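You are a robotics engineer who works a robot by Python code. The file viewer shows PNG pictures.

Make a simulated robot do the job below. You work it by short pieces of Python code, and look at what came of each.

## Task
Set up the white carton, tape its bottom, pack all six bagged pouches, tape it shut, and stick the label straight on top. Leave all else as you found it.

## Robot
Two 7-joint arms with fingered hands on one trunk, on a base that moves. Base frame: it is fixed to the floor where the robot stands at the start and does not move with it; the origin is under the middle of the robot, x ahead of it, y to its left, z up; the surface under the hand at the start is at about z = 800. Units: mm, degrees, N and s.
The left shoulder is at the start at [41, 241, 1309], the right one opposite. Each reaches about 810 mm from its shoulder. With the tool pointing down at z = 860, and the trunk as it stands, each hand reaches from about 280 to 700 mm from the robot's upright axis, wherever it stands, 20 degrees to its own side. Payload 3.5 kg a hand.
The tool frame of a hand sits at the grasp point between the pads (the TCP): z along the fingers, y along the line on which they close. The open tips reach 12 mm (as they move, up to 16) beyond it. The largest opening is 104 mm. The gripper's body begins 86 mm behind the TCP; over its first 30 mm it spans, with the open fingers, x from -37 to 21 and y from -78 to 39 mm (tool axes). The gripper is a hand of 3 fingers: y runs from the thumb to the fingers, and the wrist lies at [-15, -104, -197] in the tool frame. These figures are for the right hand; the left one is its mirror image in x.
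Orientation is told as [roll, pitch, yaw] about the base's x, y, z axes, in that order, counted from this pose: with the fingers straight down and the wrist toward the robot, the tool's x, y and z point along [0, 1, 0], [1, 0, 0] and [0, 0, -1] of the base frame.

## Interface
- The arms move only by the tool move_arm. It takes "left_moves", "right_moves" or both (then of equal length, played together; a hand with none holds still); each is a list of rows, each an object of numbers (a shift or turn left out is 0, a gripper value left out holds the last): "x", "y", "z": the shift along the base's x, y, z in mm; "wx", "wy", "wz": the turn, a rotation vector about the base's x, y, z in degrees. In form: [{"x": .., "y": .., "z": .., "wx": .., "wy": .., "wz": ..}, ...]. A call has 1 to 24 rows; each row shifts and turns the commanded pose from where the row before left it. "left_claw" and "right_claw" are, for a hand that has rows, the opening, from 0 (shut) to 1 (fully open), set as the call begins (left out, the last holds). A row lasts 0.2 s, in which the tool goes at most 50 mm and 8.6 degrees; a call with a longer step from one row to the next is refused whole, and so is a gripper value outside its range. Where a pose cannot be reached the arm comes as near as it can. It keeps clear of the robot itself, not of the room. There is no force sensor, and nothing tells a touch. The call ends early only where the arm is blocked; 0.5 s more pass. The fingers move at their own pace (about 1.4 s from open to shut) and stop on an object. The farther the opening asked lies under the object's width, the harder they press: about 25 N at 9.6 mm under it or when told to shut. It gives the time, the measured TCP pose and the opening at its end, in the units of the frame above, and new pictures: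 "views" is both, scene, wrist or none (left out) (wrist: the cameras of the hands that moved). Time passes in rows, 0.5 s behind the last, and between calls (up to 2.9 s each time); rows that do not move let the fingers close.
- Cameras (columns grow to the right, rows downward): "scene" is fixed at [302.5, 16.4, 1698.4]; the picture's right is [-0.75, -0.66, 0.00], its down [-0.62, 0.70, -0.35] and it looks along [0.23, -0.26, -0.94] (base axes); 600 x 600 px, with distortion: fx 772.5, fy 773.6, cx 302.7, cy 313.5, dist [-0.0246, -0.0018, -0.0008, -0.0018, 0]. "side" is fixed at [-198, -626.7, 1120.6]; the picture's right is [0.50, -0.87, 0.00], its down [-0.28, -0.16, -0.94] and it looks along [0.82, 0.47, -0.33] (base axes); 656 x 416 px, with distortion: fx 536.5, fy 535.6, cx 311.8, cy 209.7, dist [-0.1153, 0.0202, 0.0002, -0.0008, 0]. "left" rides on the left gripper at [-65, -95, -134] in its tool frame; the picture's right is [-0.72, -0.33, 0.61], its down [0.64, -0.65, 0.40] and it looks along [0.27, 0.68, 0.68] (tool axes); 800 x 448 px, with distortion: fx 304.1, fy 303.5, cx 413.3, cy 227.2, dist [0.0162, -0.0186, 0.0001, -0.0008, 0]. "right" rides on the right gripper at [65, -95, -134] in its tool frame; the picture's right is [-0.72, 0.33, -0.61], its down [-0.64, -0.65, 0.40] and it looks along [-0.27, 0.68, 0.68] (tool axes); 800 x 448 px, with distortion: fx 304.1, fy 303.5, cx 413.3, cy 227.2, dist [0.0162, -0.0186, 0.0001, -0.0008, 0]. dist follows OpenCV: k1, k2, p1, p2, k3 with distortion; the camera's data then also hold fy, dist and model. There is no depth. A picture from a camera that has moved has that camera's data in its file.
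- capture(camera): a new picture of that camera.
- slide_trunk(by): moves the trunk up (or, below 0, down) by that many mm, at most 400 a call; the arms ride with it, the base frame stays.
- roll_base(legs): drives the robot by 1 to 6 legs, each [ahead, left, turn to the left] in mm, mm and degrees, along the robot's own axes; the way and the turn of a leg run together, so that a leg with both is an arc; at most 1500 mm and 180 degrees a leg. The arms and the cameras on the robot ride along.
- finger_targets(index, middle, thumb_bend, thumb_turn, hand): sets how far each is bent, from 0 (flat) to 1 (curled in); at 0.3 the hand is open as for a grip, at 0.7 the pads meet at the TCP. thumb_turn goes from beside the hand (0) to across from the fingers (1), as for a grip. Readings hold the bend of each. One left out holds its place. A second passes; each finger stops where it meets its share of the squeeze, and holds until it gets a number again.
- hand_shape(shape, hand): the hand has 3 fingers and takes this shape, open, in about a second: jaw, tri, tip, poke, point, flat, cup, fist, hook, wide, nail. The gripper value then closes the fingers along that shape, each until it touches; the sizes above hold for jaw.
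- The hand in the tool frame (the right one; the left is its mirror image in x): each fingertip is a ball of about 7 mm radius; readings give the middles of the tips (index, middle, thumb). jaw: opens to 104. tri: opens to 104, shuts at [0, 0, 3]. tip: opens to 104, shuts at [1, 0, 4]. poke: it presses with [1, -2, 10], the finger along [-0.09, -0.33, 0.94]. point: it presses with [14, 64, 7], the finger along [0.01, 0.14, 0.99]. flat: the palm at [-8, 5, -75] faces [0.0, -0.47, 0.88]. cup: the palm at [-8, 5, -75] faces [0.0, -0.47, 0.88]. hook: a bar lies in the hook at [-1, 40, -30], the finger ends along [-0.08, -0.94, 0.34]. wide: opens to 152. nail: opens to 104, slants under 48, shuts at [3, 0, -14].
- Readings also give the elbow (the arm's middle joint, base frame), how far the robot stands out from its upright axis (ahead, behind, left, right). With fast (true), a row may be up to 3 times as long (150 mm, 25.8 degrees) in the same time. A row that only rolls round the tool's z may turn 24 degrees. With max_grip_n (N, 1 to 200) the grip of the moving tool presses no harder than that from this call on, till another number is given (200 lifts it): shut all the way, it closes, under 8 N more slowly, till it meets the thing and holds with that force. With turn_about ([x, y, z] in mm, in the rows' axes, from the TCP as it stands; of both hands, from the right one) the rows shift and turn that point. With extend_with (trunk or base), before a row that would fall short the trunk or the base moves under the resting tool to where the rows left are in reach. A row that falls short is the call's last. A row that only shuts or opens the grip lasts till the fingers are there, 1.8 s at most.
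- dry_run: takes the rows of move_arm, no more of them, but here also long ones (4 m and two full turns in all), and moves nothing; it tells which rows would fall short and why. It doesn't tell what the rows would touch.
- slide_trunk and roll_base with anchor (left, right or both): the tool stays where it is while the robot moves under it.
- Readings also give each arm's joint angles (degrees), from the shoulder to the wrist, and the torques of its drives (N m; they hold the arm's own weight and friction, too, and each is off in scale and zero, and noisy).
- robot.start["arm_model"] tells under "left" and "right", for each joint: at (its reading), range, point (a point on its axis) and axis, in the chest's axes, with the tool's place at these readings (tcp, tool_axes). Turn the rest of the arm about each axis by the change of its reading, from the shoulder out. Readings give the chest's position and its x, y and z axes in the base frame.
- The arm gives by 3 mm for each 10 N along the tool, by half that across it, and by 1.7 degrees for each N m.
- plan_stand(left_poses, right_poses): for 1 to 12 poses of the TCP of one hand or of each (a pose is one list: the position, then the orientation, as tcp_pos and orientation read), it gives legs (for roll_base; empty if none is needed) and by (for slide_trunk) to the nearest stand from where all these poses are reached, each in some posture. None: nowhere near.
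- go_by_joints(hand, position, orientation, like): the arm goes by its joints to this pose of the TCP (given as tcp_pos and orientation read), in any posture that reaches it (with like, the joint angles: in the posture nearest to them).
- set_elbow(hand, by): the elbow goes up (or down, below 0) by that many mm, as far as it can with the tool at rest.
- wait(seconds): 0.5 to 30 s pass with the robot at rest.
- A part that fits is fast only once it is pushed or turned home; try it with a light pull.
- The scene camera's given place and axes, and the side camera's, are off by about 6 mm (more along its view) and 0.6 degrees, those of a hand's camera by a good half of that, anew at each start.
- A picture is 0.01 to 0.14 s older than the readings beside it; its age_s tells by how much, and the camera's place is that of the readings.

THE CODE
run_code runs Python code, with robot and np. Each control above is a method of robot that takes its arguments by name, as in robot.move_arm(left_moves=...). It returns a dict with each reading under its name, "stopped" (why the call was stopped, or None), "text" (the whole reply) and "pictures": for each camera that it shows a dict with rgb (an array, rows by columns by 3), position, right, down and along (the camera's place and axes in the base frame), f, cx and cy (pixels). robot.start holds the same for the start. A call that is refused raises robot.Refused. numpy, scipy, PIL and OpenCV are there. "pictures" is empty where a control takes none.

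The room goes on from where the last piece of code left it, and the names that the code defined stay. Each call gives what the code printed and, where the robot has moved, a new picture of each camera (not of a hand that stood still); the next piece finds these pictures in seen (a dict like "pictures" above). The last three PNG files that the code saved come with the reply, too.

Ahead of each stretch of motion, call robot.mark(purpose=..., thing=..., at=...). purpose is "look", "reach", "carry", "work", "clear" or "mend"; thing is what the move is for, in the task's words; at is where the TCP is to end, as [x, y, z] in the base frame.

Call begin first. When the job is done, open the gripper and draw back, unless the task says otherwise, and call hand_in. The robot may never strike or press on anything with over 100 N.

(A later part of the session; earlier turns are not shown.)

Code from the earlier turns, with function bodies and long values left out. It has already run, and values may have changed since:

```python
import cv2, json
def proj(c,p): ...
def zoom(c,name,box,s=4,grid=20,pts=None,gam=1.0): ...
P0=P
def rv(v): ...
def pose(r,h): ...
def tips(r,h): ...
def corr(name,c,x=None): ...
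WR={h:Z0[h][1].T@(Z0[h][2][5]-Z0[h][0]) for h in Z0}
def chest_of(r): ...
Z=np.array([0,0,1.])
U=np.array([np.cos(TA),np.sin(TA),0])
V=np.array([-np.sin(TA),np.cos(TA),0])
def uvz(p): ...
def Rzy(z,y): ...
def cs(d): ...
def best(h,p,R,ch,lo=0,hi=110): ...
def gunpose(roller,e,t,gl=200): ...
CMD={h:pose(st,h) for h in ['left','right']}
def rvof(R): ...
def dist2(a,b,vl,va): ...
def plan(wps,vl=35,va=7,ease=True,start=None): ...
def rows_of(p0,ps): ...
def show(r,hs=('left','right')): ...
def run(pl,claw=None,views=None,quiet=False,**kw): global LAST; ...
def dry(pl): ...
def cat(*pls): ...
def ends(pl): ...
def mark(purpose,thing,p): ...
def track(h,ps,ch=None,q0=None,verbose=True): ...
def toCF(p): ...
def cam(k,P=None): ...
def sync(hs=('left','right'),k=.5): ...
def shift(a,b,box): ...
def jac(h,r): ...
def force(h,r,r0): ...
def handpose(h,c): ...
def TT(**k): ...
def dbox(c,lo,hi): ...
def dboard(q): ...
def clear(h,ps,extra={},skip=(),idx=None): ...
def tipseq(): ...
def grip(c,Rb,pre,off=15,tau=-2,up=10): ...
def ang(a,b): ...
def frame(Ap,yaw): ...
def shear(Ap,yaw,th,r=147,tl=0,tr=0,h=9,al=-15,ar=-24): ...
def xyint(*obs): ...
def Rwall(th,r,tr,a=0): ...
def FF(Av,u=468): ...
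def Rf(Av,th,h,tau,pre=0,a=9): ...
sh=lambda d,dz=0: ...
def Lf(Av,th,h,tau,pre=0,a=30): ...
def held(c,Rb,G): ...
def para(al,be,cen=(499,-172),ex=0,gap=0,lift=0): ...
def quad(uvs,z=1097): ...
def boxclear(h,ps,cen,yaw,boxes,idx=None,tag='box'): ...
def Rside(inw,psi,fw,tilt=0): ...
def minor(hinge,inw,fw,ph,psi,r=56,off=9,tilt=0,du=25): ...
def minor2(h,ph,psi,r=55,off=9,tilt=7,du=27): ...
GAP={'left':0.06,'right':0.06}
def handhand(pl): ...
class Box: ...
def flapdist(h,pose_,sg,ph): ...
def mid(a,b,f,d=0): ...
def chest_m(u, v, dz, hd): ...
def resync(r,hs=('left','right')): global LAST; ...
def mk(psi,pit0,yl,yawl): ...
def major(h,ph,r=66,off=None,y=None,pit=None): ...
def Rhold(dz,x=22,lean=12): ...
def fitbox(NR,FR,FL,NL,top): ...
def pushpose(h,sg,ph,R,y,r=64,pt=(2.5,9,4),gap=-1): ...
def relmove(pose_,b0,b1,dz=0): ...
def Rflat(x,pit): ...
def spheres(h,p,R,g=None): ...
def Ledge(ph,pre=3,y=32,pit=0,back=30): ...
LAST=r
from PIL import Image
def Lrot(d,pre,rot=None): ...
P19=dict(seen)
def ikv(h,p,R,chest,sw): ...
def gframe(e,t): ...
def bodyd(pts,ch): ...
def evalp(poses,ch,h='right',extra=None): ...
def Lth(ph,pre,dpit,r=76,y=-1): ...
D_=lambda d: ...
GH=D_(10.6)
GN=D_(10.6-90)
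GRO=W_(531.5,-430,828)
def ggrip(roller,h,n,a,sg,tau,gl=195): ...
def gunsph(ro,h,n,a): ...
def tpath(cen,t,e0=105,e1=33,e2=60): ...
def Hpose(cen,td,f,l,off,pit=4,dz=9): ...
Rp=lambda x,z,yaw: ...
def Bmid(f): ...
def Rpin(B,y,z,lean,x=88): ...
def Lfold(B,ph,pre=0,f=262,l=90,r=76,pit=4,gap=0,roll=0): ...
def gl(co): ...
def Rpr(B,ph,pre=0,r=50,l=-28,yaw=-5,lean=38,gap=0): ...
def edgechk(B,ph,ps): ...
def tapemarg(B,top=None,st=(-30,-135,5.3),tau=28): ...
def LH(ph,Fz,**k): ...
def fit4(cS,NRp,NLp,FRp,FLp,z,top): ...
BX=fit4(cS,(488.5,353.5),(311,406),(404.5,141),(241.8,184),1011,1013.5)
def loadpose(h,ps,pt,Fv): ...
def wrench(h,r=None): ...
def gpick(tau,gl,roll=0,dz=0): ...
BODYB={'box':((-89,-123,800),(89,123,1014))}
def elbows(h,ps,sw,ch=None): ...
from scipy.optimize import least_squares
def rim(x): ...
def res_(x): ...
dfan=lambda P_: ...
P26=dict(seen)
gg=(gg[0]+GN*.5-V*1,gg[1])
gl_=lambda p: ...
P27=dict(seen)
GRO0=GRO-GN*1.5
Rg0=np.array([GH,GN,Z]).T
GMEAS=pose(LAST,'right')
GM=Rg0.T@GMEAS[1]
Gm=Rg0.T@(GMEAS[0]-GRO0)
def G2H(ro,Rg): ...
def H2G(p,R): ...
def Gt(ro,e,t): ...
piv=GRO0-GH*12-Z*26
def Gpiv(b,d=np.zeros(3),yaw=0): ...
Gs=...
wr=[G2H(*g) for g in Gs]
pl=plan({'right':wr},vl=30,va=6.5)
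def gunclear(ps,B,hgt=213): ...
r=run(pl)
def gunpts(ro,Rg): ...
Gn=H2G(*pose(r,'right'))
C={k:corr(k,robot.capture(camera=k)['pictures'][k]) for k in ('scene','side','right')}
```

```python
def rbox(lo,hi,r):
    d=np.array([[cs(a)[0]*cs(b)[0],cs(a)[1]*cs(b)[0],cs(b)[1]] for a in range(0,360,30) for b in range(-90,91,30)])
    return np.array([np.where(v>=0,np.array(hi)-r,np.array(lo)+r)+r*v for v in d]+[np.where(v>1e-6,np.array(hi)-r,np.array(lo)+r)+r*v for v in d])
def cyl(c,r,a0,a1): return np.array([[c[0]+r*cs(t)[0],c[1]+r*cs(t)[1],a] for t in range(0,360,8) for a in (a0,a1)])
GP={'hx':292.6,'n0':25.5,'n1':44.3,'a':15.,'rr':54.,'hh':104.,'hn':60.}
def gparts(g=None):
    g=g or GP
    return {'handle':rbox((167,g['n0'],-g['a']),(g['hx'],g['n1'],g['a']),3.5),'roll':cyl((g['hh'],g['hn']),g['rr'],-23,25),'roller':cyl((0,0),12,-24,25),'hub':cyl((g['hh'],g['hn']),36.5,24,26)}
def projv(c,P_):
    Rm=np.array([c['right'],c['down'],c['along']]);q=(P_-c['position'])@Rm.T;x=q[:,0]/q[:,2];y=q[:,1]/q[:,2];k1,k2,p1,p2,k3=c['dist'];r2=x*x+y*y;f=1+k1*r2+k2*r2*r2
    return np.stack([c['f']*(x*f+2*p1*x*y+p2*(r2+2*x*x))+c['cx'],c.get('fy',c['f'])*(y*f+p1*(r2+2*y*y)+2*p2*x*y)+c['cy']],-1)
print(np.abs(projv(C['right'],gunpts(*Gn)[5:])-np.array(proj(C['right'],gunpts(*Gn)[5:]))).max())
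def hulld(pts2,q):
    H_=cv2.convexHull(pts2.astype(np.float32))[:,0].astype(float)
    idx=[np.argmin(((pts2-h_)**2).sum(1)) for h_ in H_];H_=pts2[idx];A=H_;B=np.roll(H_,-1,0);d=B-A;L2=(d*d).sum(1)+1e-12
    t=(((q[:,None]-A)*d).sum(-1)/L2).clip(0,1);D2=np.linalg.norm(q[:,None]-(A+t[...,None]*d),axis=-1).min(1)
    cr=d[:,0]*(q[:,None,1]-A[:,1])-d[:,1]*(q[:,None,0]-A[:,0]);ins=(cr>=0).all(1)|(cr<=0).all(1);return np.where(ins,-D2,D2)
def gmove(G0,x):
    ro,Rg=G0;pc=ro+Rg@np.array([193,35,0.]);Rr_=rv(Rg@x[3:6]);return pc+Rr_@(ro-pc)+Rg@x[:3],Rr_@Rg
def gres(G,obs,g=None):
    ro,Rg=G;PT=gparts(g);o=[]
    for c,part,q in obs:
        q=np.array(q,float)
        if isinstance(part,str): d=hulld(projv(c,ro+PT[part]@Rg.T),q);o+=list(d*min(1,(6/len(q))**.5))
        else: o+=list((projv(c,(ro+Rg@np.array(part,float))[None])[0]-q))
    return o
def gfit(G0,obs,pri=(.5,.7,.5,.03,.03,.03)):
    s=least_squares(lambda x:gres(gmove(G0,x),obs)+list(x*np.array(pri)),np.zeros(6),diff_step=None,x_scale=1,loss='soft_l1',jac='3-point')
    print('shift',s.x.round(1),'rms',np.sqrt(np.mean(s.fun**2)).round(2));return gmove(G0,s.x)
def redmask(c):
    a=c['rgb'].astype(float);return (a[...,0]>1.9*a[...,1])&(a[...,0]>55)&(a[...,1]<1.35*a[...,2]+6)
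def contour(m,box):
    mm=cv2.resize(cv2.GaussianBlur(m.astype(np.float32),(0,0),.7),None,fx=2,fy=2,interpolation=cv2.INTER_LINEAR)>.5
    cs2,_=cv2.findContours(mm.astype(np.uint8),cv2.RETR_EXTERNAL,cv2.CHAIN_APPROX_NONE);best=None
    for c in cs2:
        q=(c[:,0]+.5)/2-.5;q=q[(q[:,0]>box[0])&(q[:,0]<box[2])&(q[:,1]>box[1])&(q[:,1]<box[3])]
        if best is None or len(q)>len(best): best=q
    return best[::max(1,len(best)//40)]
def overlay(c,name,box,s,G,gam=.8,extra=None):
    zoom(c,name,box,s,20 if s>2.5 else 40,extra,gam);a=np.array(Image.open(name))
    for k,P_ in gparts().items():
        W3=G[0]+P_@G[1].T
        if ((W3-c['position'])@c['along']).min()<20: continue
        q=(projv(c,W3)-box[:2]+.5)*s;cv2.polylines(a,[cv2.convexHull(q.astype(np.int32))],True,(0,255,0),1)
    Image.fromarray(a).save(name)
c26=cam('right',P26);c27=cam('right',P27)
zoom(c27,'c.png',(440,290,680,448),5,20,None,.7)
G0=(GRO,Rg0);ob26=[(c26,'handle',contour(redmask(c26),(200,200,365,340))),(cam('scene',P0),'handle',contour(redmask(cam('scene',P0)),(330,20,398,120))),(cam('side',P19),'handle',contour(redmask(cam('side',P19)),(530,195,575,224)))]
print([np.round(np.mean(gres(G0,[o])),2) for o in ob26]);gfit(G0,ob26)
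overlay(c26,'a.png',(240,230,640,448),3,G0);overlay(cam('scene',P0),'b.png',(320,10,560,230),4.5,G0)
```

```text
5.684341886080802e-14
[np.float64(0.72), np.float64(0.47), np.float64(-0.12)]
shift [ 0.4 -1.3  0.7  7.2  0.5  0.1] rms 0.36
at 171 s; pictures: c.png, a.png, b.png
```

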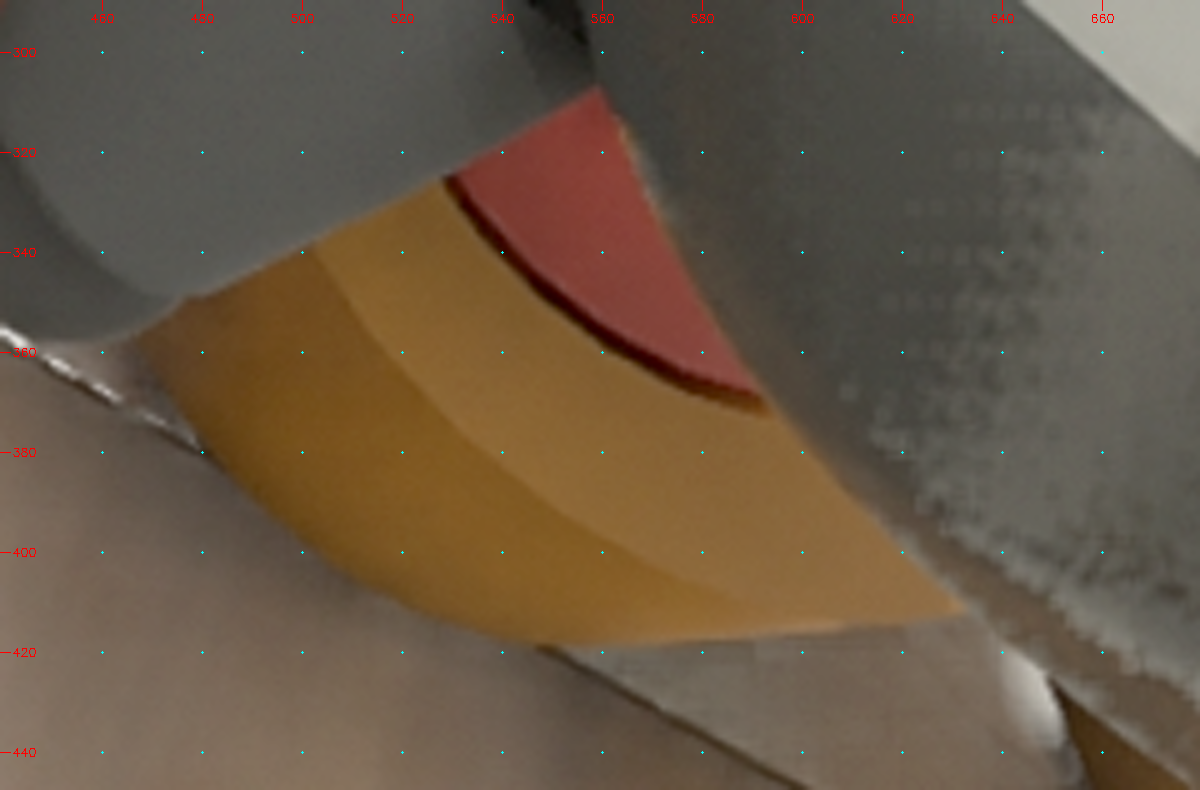

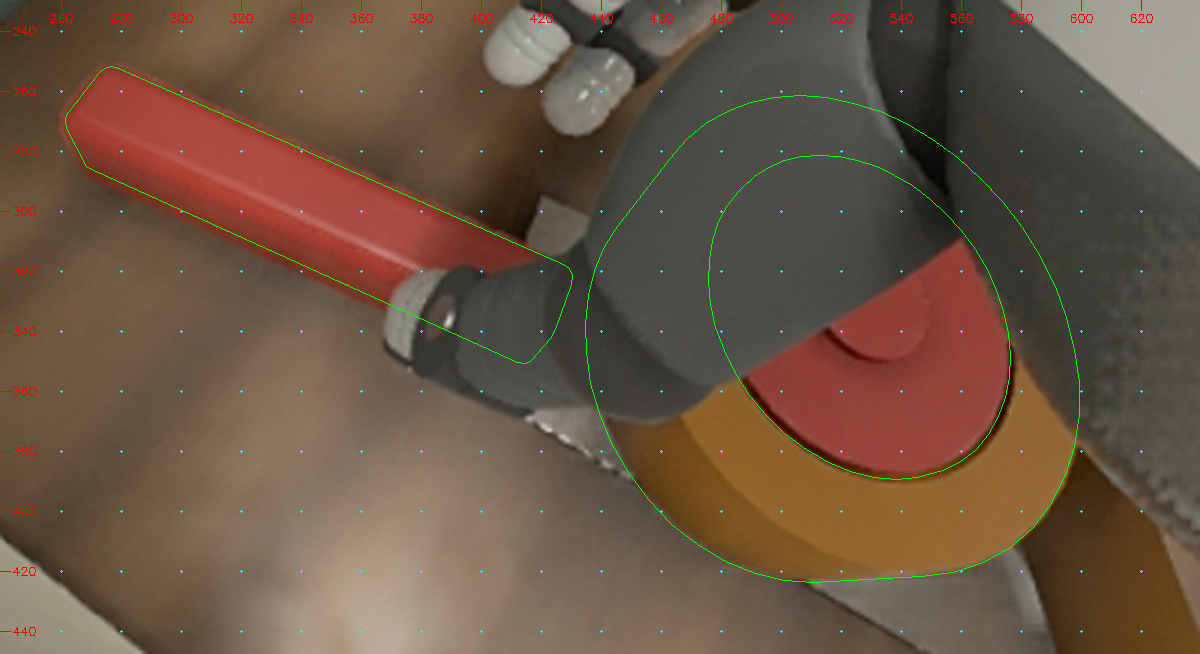

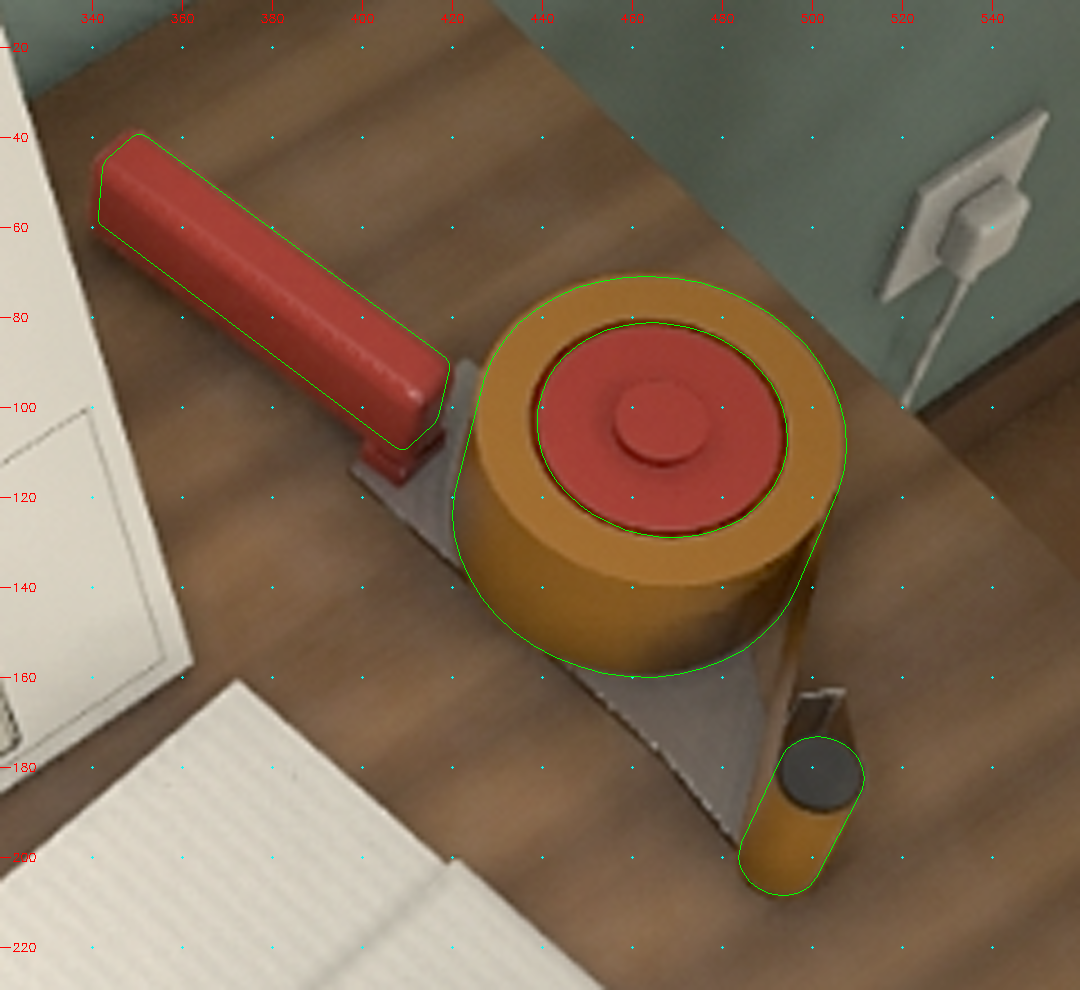

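```python
GP.update(n0=24.2,n1=44.5,hx=293.5,a=15.5)
def gobs(C):
    return [(C['right'],'handle',contour(redmask(C['right']),(150,120,372,340)))]
ob=gobs(C)+[(C['side'],'handle',contour(redmask(C['side']),(520,0,580,76))),
 (C['side'],'roll',[(600,150),(602,162),(597,181),(584,197),(566,205)]),
 (C['right'],'roll',[(463,361),(480,387),(505,409),(530,420),(560,422),(600,416)]),
 (C['scene'],'roller',[(428.5,160.5),(445,165.5),(464,169.5),(467.5,163)]),
 (C['scene'],(179.5,73.9,-25.5),(475,6.5)),(C['scene'],(179.2,17.7,-25.5),(467,46.5))]
Gf=gfit(Gn,ob);print([np.round(gres(Gf,[o]),1) for o in ob[2:]])
overlay(C['scene'],'a.png',(380,0,600,200),5,Gf);overlay(C['right'],'c.png',(200,160,700,448),2.4,Gf)
def setgrip(G,r=None):
    global GM,Gm
    p,R=pose(r or LAST,'right');GM=G[1].T@R;Gm=G[1].T@(p-G[0]);print('grip',Gm.round(1),GM.round(2).tolist())
setgrip(Gf);print(uvz(Gf[0]))
```

```text
shift [-1.   3.4 -4.8  3.9  4.5  0.2] rms 2.67
[array([-1.1, -0.1,  0.8,  1.7,  0.8]), array([ 1.5,  0.8, -0.2, -1.1, -0.6, -2. ]), array([1.1, 1.8, 0.9, 0. ]), array([ 1. , -1.3]), array([-0.1, -0.4])]
grip [194.2  33.9   6.5] [[0.93, -0.01, 0.37], [0.04, 1.0, -0.06], [0.37, -0.07, -0.93]]
[ 600.2 -398.3  857.7]
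at 171 s; pictures: a.png, c.png
```

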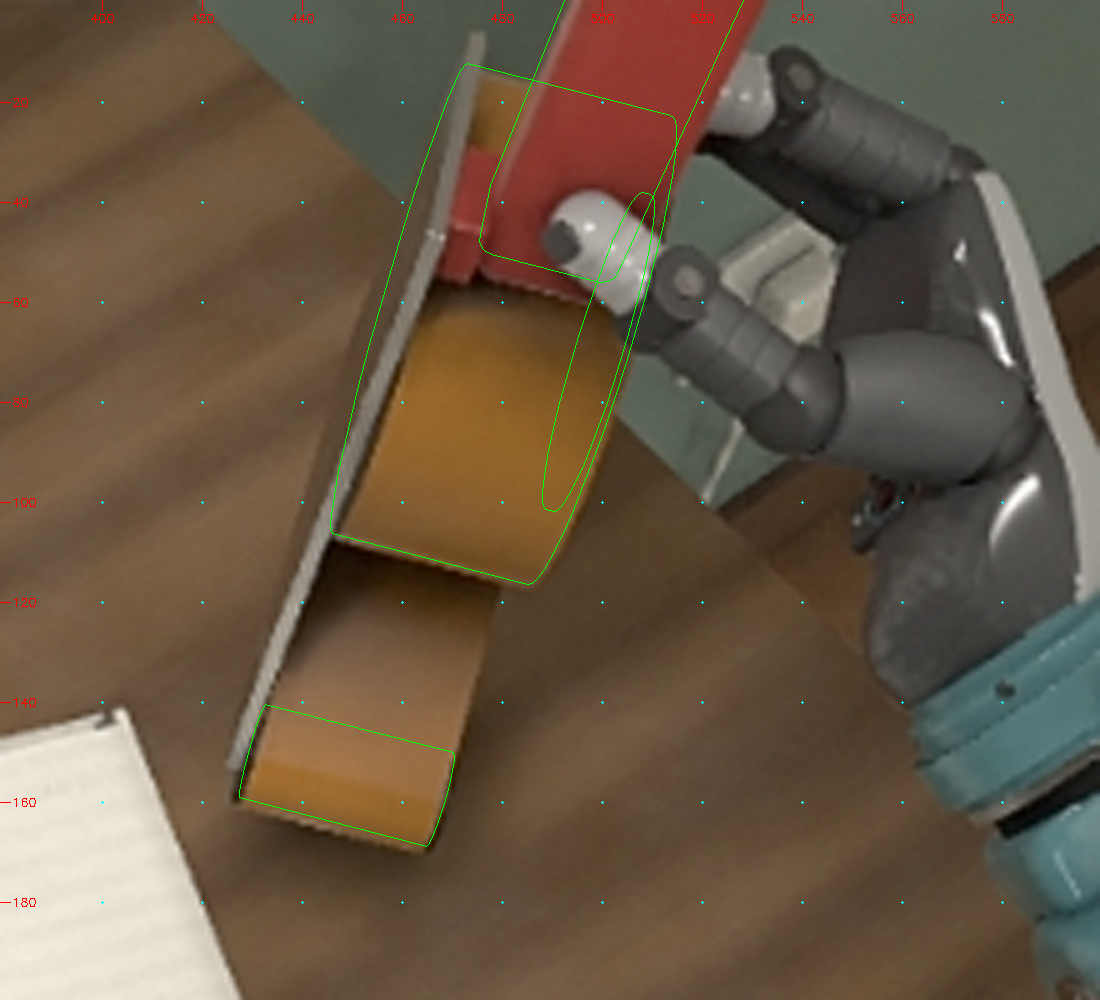

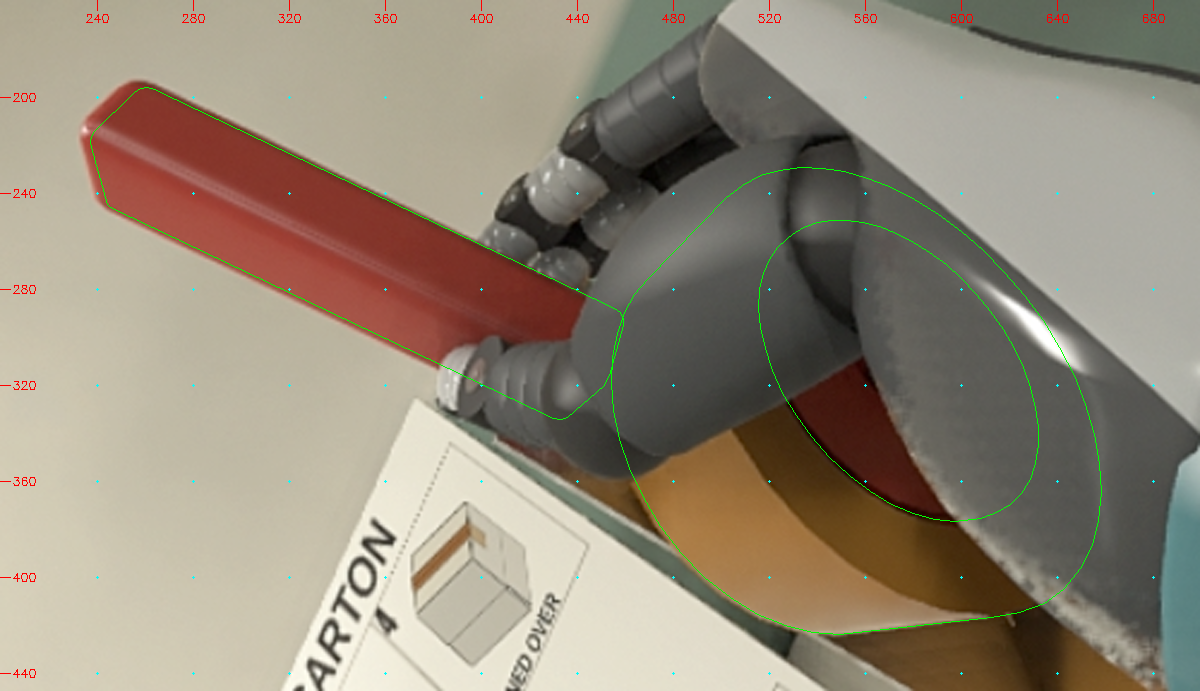

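```python
print([np.round(gres(Gf,[o]),1) for o in ob[:2]])
def redmask(c):
    a=c['rgb'].astype(float);return (a[...,0]>1.5*a[...,1])&(a[...,0]>50)&(a[...,1]<1.22*a[...,2]+5)
ob[0]=gobs(C)[0];ob[1]=(C['side'],'handle',contour(redmask(C['side']),(520,0,580,74)))
Gf=gfit(Gn,ob);print([np.round(gres(Gf,[o]),1) for o in ob]);setgrip(Gf);print(uvz(Gf[0]))
overlay(C['scene'],'a.png',(380,0,600,200),5,Gf);overlay(C['right'],'c.png',(200,160,700,448),2.4,Gf);overlay(C['side'],'b.png',(480,0,640,230),4,Gf)
```

```text
[array([ 1.4,  2. ,  1.9,  0. , -3.9, -8.2, -9.2, -9. , -9.3, -9.6, -9.1, -9.2, -9.2, -7.5, -4.2, -0. ,  1.1,  0.9,  0.8,  0.2,  0.2,  0.2,  0.2,  0.3,  0.3,
        0.3,  0.2,  0.3,  0.3,  0.3,  0.3,  0. , -0.2,  0. ,  0. ,  0.2,  0.2,  0.3,  0.2,  0.2,  0.2,  0.5]), array([ 0. , -0.4, -0.5, -0.2, -0.1, -0.1, -0.2, -0.2, -0.2, -0.3, -0.1, -0.2,  0. , -0.1, -0.3, -0.2, -0.2, -0.1, -0.1, -0.2, -0.4, -0.2, -0.2, -0.4, -0.2,
       -0.3, -0.1, -0.3, -0.1, -0.2, -0.2, -0.2, -0.3, -0.1, -0.2, -0. , -0.2, -0.2, -0.1, -0.3, -0.1, -0.4, -0.2, -0.2, -0.3, -0.1])]
shift [-0.4  2.5 -3.2  3.9  5.1  0.6] rms 0.66
[array([ 0.5,  0.5,  0.9,  0.9,  0.9, -0.2, -0.3, -0.1,  0. , -0.2, -0.1, -0.2, -0.1, -0. ,  0.1, -0. ,  0.1,  0.1,  0. ,  0.1,  0. ,  0.1,  0.2,  0.3,  0.3,
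        0. , -0. , -0.3, -0. ,  0. ,  0.2, -0.4, -0.1, -0.3, -0. ,  0.2, -0.2, -0.2, -0. ,  0.6,  0.1,  0.2]), array([-0.3, -0.2, -0.2, -0.3, -0.1, -0.3, -0.1, -0.2, -0. , -0.2,  0.1, -0.1, -0.3, -0. , -0. ,  0. , -0.2,  0.1, -0.4, -0.4, -0.6, -0.6, -0.4, -0.2, -0.4,
       -0.2, -0.1, -0.1, -0.3,  0.2, -0.6,  0.2, -0.1, -0.3, -0.5, -0.3, -0.3, -0.1, -0.1, -0.2, -0.2]), array([-1.4, -0.2,  0.9,  2. ,  1.3]), array([ 0.9,  0.3, -0.5, -1.1, -0.3, -2. ]), array([1.7, 2.4, 1.4, 0.1]), array([ 2.4, -1.2]), array([1.2, 0.1])]
grip [193.6  34.9   5. ] [[0.93, -0.02, 0.36], [0.04, 1.0, -0.05], [0.36, -0.07, -0.93]]
[ 600.6 -398.6  858.1]
at 171 s; pictures: a.png, c.png, b.png
```

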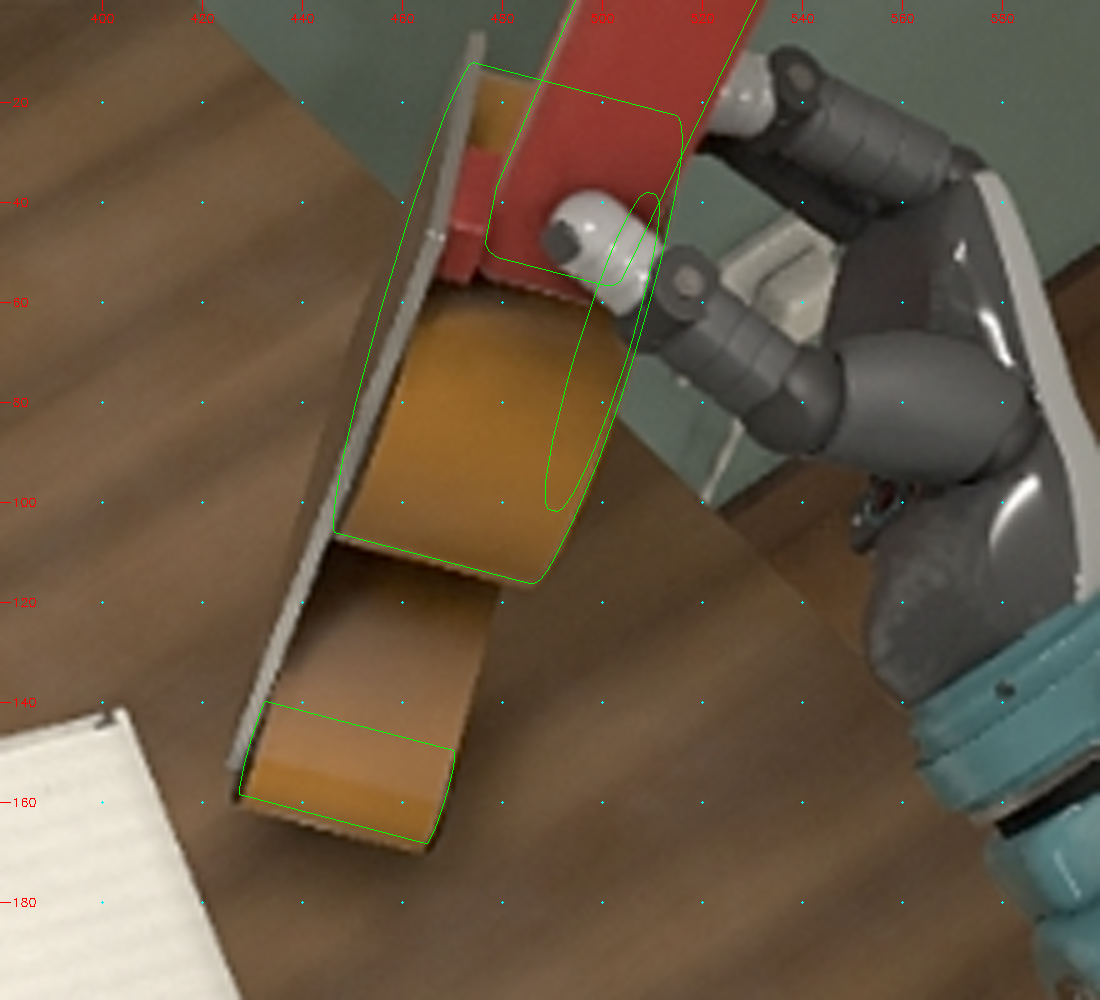

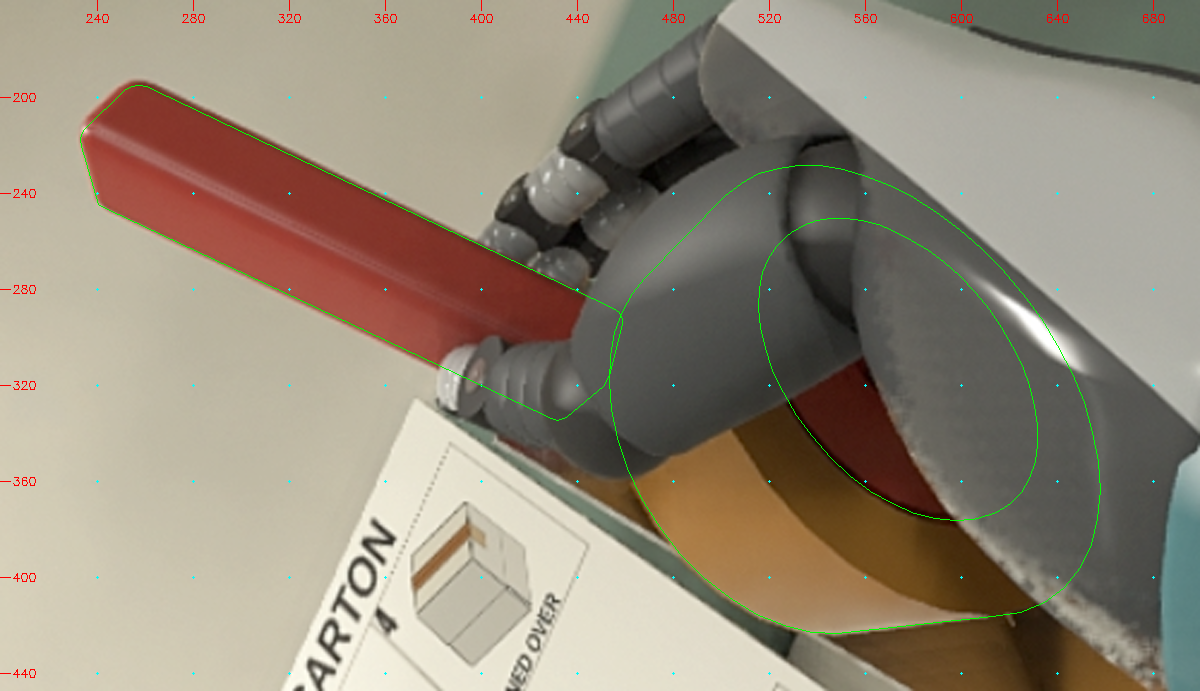

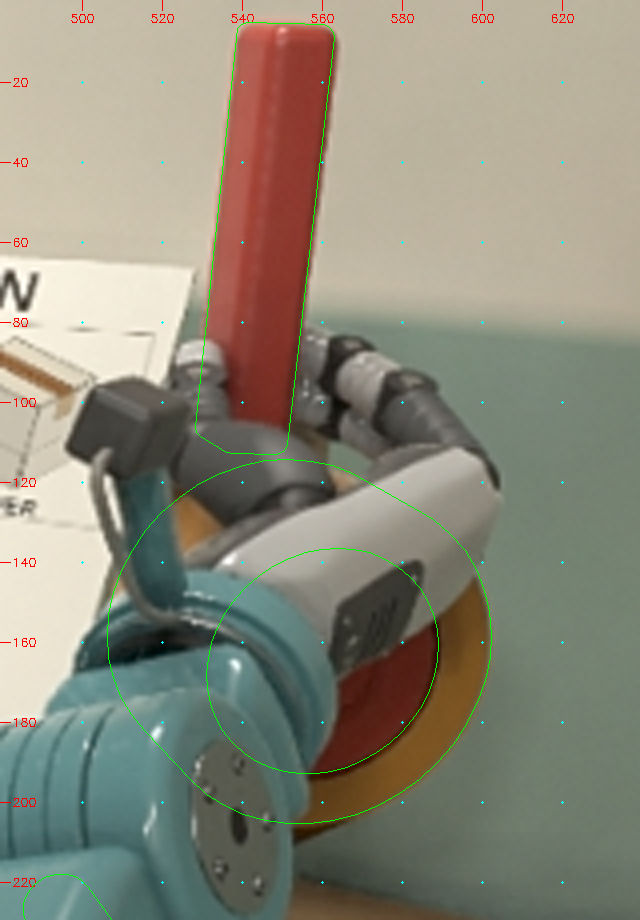

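```python
BX.top=1012 if hasattr(BX,'top') else None
print(BX.P(0,0,0),vars(BX).keys())
BX=Box(500.3,-160.9,58.2,1012)
def GT(l,dz,e,x=0,B=None):
    B=B or BX;return G2H(*Gt(B.P(x,l,dz),e,B.y))
KP=[(-155,-48,112),(-131,-48,112),(-131,-5,106),(-118,9,102),(-10,8,100),(70,8,85),(118,9,55),(131,-5,38),(131,-60,33),(135,-62,55),(145,-62,72)]
ps=[GT(*k) for k in KP];ex=[np.array([H2G(*p)[0]+H2G(*p)[1]@np.array([293,35,0.])]) for p in ps]
gunclear(ps,BX);boxclear('right',ps,BX.P(0,0,0),BX.yaw,BODYB)
for dz in (0,-20,-40,-60,-80): print(dz,evalp(ps,chest_m(-30,-135,dz,-6.2),extra=ex),evalp([CMD['left']],chest_m(-30,-135,dz,-6.2),'left')[1])
print([uvz(p+R@WR['right']).round().tolist() for p,R in ps]);print(LAST['text'][-330:])
```

```text
[ 458.2 -257.5 1012. ] dict_keys(['c', 'R', 'x', 'y', 'top', 'yaw'])
gun box/board [(20, 16), (-4, 36), (-4, 70), (-4, 96), (-5, 187), (-5, 280), (-4, 345), (-4, 349), (-4, 322), (-7, 324), (-3, 329)]
right box {'box': (55, 1, 15)}
0 (np.float64(-0.40180082863989813), array([-0., 16., 37., 52., 43., 23., 18., 25., 29., 30., 25.])) [49.]
-20 (np.float64(9.153049530674071), array([ 9., 26., 46., 50., 39., 20., 14., 21., 27., 26., 21.])) [52.]
-40 (np.float64(10.44970814544638), array([18., 35., 48., 55., 36., 17., 10., 16., 24., 21., 17.])) [54.]
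-60 (np.float64(6.732644906910821), array([27., 44., 54., 52., 33., 13.,  7., 12., 21., 17., 12.])) [55.]
-80 (np.float64(3.212992170685311), array([35., 53., 55., 52., 31., 11.,  3.,  8., 18., 13.,  9.])) [56.]
[[567.0, -388.0, 1089.0], [545.0, -380.0, 1089.0], [532.0, -376.0, 1130.0], [512.0, -368.0, 1142.0], [407.0, -329.0, 1139.0], [304.0, -291.0, 1125.0], [219.0, -260.0, 1078.0], [196.0, -251.0, 1028.0], [194.0, -251.0, 963.0], [203.0, -254.0, 1007.0], [213.0, -258.0, 1037.0]]
.6]
right joints allow a turn about the tool's z of: [190.0, -360.0]
trunk travel left (down, up): [-224.0, 530.0]
robot x, y, heading: [-55.8, -124.7, -6.2]
stands out: [641.0, 240.0, 478.0, 437.0]
chest position: [11.2, -134.5, 1131.7]
chest axes: [[0.9748, -0.1079, -0.1952], [0.1101, 0.9939, 0.0002], [0.194, -0.0217, 0.9808]]
at 171 s; pictures: none, as the robot has not moved
```

```python
LHOLD=CMD['left'];LM0=pose(LAST,'left')
mark('carry','tape gun',CMD['right'][0]+Z*150)
r=robot.slide_trunk(by=150,anchor='left');print(r['stopped']);LAST=r;show(r,['left']);print(r['left_joint torques'],[BX.loc(t).round(1) for t in tips(r,'left')]);resync(r,['right']);show(r,['right']);print(chest_of(r)[0])
```

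```text
None
left uvz [460.1 -73.  958.5] xyz [ 436.3 -163.3  958.5] err [-0.1 -2.9  9. ] [-2.6  0.5  0.2] gap 96.0 q [62, 28, -71, 74, 119, -51, -77]
[6.66, 3.23, -0.24, -0.55, -2.93, -0.81, -0.2] [array([-10.4,  52.4,   6.9]), array([-10.9,  28.1,   6.2]), array([21.7, 90.6, 10.4])]
right uvz [ 609.9 -432.  1200.9] xyz [ 511.5 -544.9 1200.9] err [0. 0. 0.] [0. 0. 0.] gap 14.7 q [20, 20, 7, 98, 35, -7, 90]
[ -32.7 -129.4 1280.3]
at 174 s; pictures: scene, right, side
```

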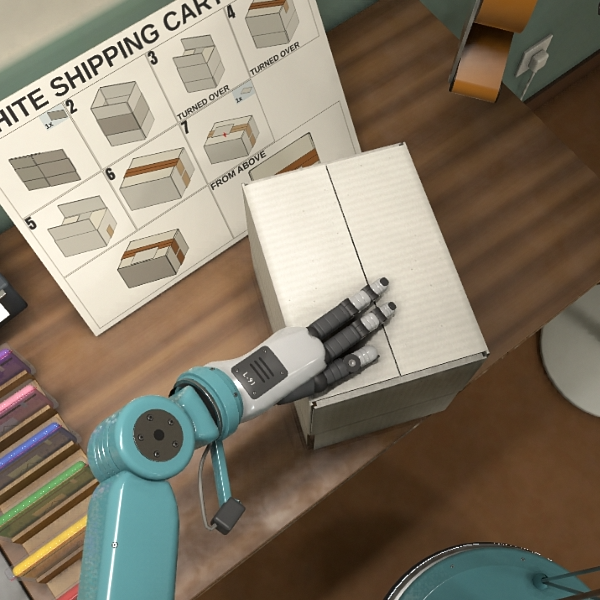

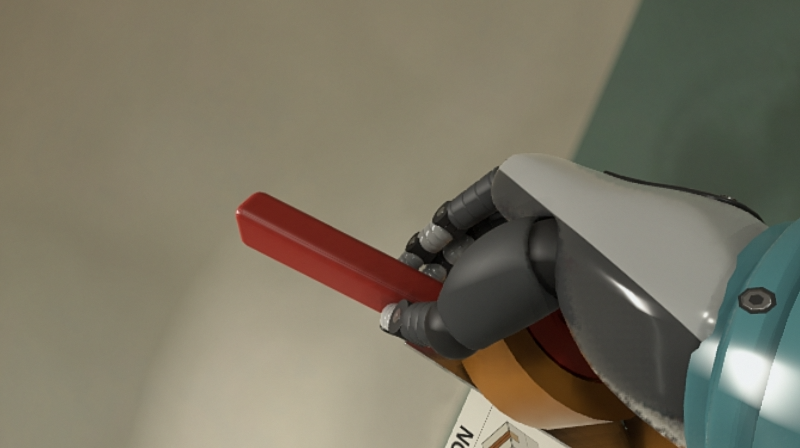

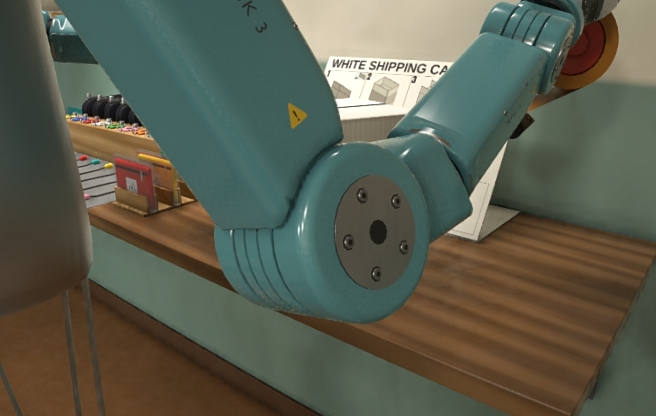

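```python
from scipy.ndimage import map_coordinates,gaussian_filter
from matplotlib.path import Path as MP
VALID={'roll':MP([(470,368),(556,318),(575,358),(625,412),(625,446),(470,446)]),'hub':MP([(515,345),(556,318),(575,358),(590,380),(540,385)]),'handle':MP([(120,100),(385,100),(385,285),(370,330),(120,330)])}
def snap(c,G,part,rng,valid=None):
    q=projv(c,G[0]+gparts()[part]@G[1].T);H_=cv2.convexHull(q.astype(np.float32))[:,0].astype(float);H2=np.vstack([H_,H_[:1]]);s=np.r_[0,np.cumsum(np.linalg.norm(np.diff(H2,axis=0),axis=1))]
    ss=np.arange(0,s[-1],5.);P_=np.stack([np.interp(ss,s,H2[:,k]) for k in (0,1)],-1);T_=np.roll(P_,-1,0)-np.roll(P_,1,0);N_=np.stack([T_[:,1],-T_[:,0]],-1);N_/=np.linalg.norm(N_,axis=1)[:,None]
    k=(valid or VALID[part]).contains_points(P_);P_,N_=P_[k],N_[k]
    if len(P_)==0: return P_
    im=gaussian_filter(np.log(c['rgb'].astype(float)+12),(.8,.8,0));d=np.arange(-rng,rng+.1,.5);X=P_[:,None]+d[None,:,None]*N_[:,None]
    v=np.stack([map_coordinates(im[...,j],[X[...,1],X[...,0]],order=1,mode='nearest') for j in range(3)],-1)
    ch=v[...,0]-v[...,2] if part=='roll' else v[...,0]-v[...,1]
    g=np.abs(np.gradient(ch,axis=1))+.25*np.linalg.norm(np.gradient(v,axis=1),axis=-1);j=g.argmax(1);ok=(j>0)&(j<len(d)-1)&(g.max(1)>.03)
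    return X[np.arange(len(P_)),j][ok]
def gtrack(c,G0,extra=(),pri=(.8,.8,.8,.04,.04,.04)):
    G=G0
    for rng in (14,7,4):
        ob=[(c,'handle',contour(redmask(c),(120,100,372,340)))]+[(c,p,q) for p in ('roll','hub') for q in [snap(c,G,p,rng)] if len(q)>2]+list(extra)
        s=least_squares(lambda x:gres(gmove(G0,x),ob)+list(x*np.array(pri)),np.zeros(6),loss='soft_l1',f_scale=.5);G=gmove(G0,s.x)
    print('gun shift',s.x.round(1),'rms',np.sqrt(np.mean(s.fun**2)).round(2),[len(o[2]) for o in ob],'roller',BX.loc(G[0]).round(1));return G
def gstate(G,B=None):
    B=B or BX;h,n,a=G[1].T;print('roller',B.loc(G[0]).round(1),'e',round(np.degrees(np.arctan2(h@Z,h@B.y)),1),'axis yaw/tilt',np.degrees([-(a@B.y),a@Z]).round(1))
Ga=gtrack(C['right'],Gf);print(Ga[0]-Gf[0]);Gb=gtrack(cam('right'),H2G(*pose(LAST,'right')));overlay(cam('right'),'c.png',(200,160,700,448),2.4,Gb);overlay(cam('scene'),'a.png',(400,0,600,150),5,Gb)
```

```text
Traceback (most recent call last):
  File "code131", line 2, in <module>
    from matplotlib.path import Path as MP
ModuleNotFoundError: No module named 'matplotlib'
at 174 s; pictures: none, as the robot has not moved
```

```python
from scipy.ndimage import map_coordinates,gaussian_filter
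class MP:
    def __init__(s,p): s.p=np.array(p,np.float32)
    def contains_points(s,P_): return np.array([cv2.pointPolygonTest(s.p,(float(a),float(b)),False)>0 for a,b in P_],bool)
VALID={'roll':MP([(470,368),(556,318),(575,358),(625,412),(625,446),(470,446)]),'hub':MP([(515,345),(556,318),(575,358),(590,380),(540,385)])}
def snap(c,G,part,rng,valid=None):
    q=projv(c,G[0]+gparts()[part]@G[1].T);H_=cv2.convexHull(q.astype(np.float32))[:,0].astype(float);H2=np.vstack([H_,H_[:1]]);s=np.r_[0,np.cumsum(np.linalg.norm(np.diff(H2,axis=0),axis=1))]
    ss=np.arange(0,s[-1],5.);P_=np.stack([np.interp(ss,s,H2[:,k]) for k in (0,1)],-1);T_=np.roll(P_,-1,0)-np.roll(P_,1,0);N_=np.stack([T_[:,1],-T_[:,0]],-1);N_/=np.linalg.norm(N_,axis=1)[:,None]
    k=(valid or VALID[part]).contains_points(P_);P_,N_=P_[k],N_[k]
    if len(P_)==0: return P_
    im=gaussian_filter(np.log(c['rgb'].astype(float)+12),(.8,.8,0));d=np.arange(-rng,rng+.1,.5);X=P_[:,None]+d[None,:,None]*N_[:,None]
    v=np.stack([map_coordinates(im[...,j],[X[...,1],X[...,0]],order=1,mode='nearest') for j in range(3)],-1)
    ch=v[...,0]-v[...,2] if part=='roll' else v[...,0]-v[...,1]
    g=np.abs(np.gradient(ch,axis=1))+.25*np.linalg.norm(np.gradient(v,axis=1),axis=-1);j=g.argmax(1);ok=(j>0)&(j<len(d)-1)&(g.max(1)>.03)
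    return X[np.arange(len(P_)),j][ok]
def gtrack(c,G0,extra=(),pri=(.8,.8,.8,.04,.04,.04)):
    G=G0
    for rng in (14,7,4):
        ob=[(c,'handle',contour(redmask(c),(120,100,372,340)))]+[(c,p,q) for p in ('roll','hub') for q in [snap(c,G,p,rng)] if len(q)>2]+list(extra)
        s=least_squares(lambda x:gres(gmove(G0,x),ob)+list(x*np.array(pri)),np.zeros(6),loss='soft_l1',f_scale=.5);G=gmove(G0,s.x)
    print('gun shift',s.x.round(1),'rms',np.sqrt(np.mean(s.fun**2)).round(2),[len(o[2]) for o in ob]);return G
def gstate(G,B=None):
    B=B or BX;h,n,a=G[1].T;print('roller',B.loc(G[0]).round(1),'e',round(np.degrees(np.arctan2(h@Z,h@B.y)),1),'axis yaw/tilt',np.degrees([-(a@B.y),a@Z]).round(1))
Ga=gtrack(C['right'],Gf);print(Ga[0]-Gf[0]);Gb=gtrack(cam('right'),H2G(*pose(LAST,'right')));overlay(cam('right'),'c.png',(200,160,700,448),2.4,Gb);overlay(cam('scene'),'a.png',(400,0,600,150),5,Gb)
```

```text
gun shift [ 0.2 -0.2 -0.2  0.9  0.6 -0. ] rms 0.29 [42, 33, 14]
[1.4 1.1 0.3]
gun shift [-0.  -1.3  1.4  1.  -0.4 -1.3] rms 0.41 [41, 34, 15]
at 174 s; pictures: c.png, a.png
```

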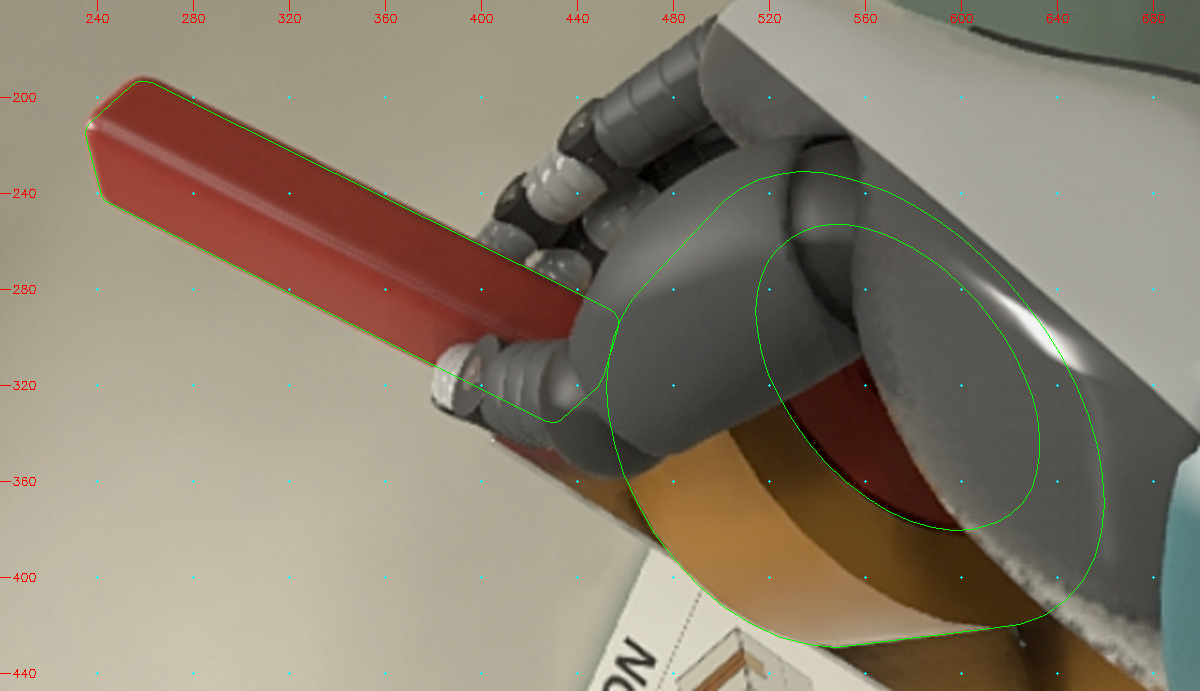

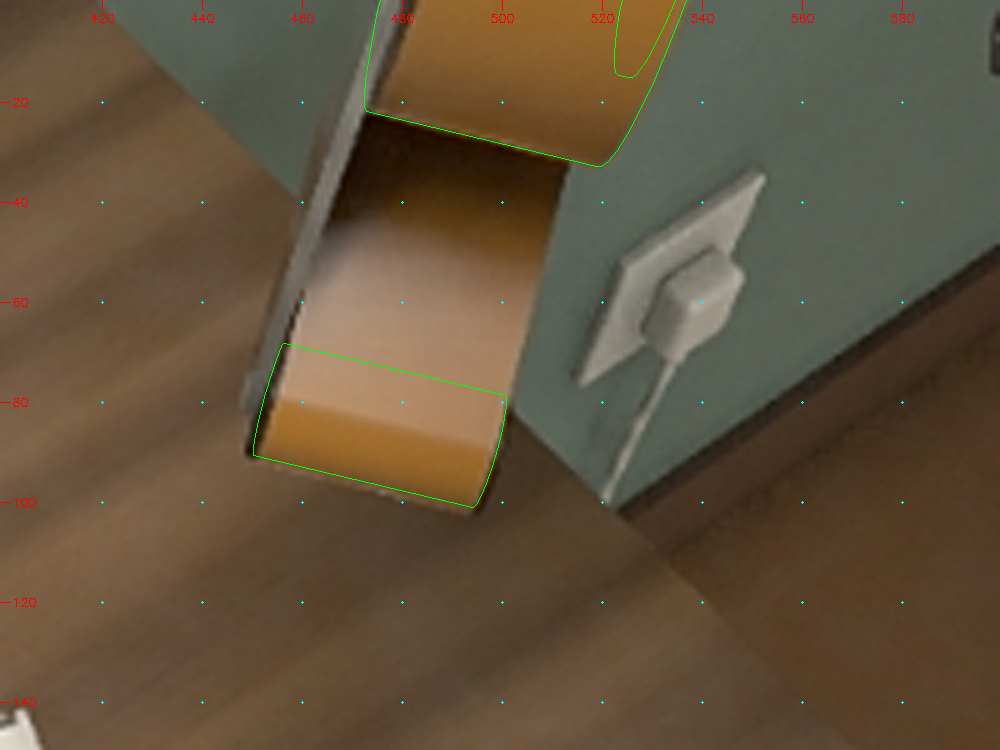

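```python
setgrip(Gb);CMD['left']=LM0
lh=(LM0[0]+(LHOLD[0]-LM0[0])*.9,LHOLD[1])
pre=GT(-146,-42,108);gstate(Gb)
w1=mid(CMD['right'],pre,.55,-BX.y*22+Z*10)
pl=plan({'right':[w1,pre]},vl=35,va=6);n_=len(pl['right']);pl['left']=[mid(LM0,lh,min(1,(i+1)/3),Z*0) for i in range(n_)]
gunclear(pl['right'],BX);boxclear('right',pl['right'],BX.P(0,0,0),BX.yaw,BODYB);track('right',pl['right']);handhand(pl)
full={'right':pl['right']+[GT(*k) for k in KP[1:]]}
r=robot.dry_run(right_moves=rows_of(CMD['right'],full['right'][::2]+full['right'][-1:]));print(r['text'])
```

```text
grip [193.6  36.1   3.6] [[0.93, 0.0, 0.37], [0.02, 1.0, -0.05], [0.37, -0.05, -0.93]]
roller [-186.7 -170.    -4. ] e 89.2 axis yaw/tilt [-28.8  -2.5]
gun box/board [(79, 151), (62, 129), (51, 104), (41, 79), (35, 63), (28, 50), (17, 39), (11, 35)]
right box {'box': (60, 7, 15)}
right [(20, 44, 8), (25, 47, 7), (30, 50, 9), (35, 51, 42), (25, 43, 21), (20, 39, 7), (15, 34, 7), (15, 33, 4)] [ 50.  11. -10.  51. 107. -25.  28.]
hand-hand [258, 247, 237, 227, 216, 203, 188, 180]
right hand would fall short: row 8 (row 8: the arm would meet the robot's body; short by 17.0 mm and 4.0 degrees; another posture of the arm reaches the last pose; with extend_with the robot looks for a place from which the rows are in reach)
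right fingertips at the last pose, as now bent (base frame): [[319.0, -175.0, 1156.0], [327.0, -173.0, 1141.0], [297.0, -161.0, 1140.0]]
at 174 s; pictures: scene, side
```

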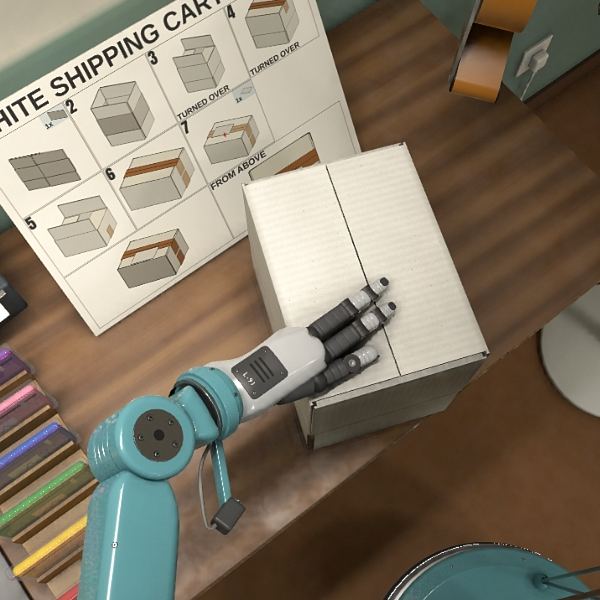

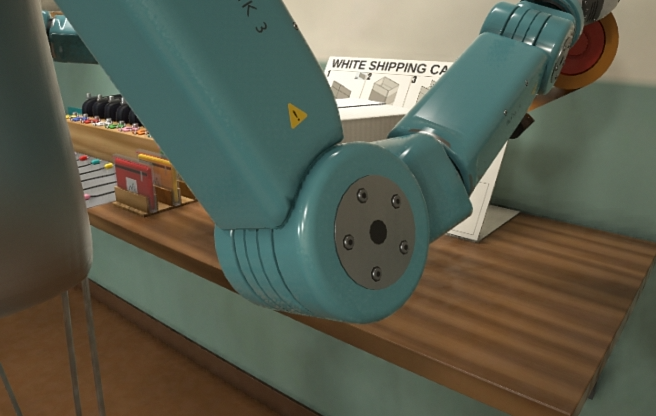

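```python
ps=[CMD['right'],w1,pre]+[GT(*k) for k in KP[1:]];ch=chest_of(LAST);print(uvz(np.array(LAST['right_elbow'])))
for sw in (25,35,45,55):
    o=[]
    for p,R in ps:
        q,m,el,sh,w,dn=ikv('right',p,R,ch,np.array([sw],float));seg=np.array([el[0]+(w-el[0])*f for f in (0,.33,.66,1)]+[(el[0]+sh)/2]);o.append((int(m.max()),int(dfan(seg).min()),int(bodyd(seg[:4],ch).min())))
    print(sw,o,uvz(ikv('right',*ps[0],ch,np.array([sw],float))[2][0]).round())
```

```text
[ 145.7 -467.7 1015.5]
25 [(21, 167, 227), (44, 194, 250), (37, 237, 252), (37, 235, 249), (39, 226, 251), (40, 223, 245), (39, 237, 207), (19, 269, 169), (14, 294, 115), (20, 300, 99), (33, 309, 98), (25, 304, 103), (20, 301, 110)] [ 144. -493. 1024.]
35 [(40, 159, 253), (50, 181, 268), (26, 225, 263), (36, 222, 261), (44, 210, 266), (45, 203, 263), (37, 206, 236), (18, 232, 194), (14, 253, 128), (20, 261, 107), (33, 273, 110), (25, 266, 116), (20, 261, 124)] [ 144. -523. 1040.]
45 [(46, 147, 278), (55, 168, 285), (4, 215, 274), (13, 211, 272), (32, 196, 280), (50, 187, 280), (6, 181, 264), (19, 198, 206), (14, 216, 128), (20, 225, 107), (33, 239, 110), (25, 230, 116), (20, 225, 124)] [ 146. -551. 1061.]
55 [(46, 136, 301), (60, 156, 301), (9, 208, 284), (2, 204, 283), (12, 187, 293), (54, 176, 296), (16, 161, 282), (19, 170, 214), (14, 185, 128), (20, 194, 107), (33, 211, 110), (25, 200, 116), (20, 194, 124)] [ 151. -574. 1086.]
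at 174 s; pictures: none, as the robot has not moved
```

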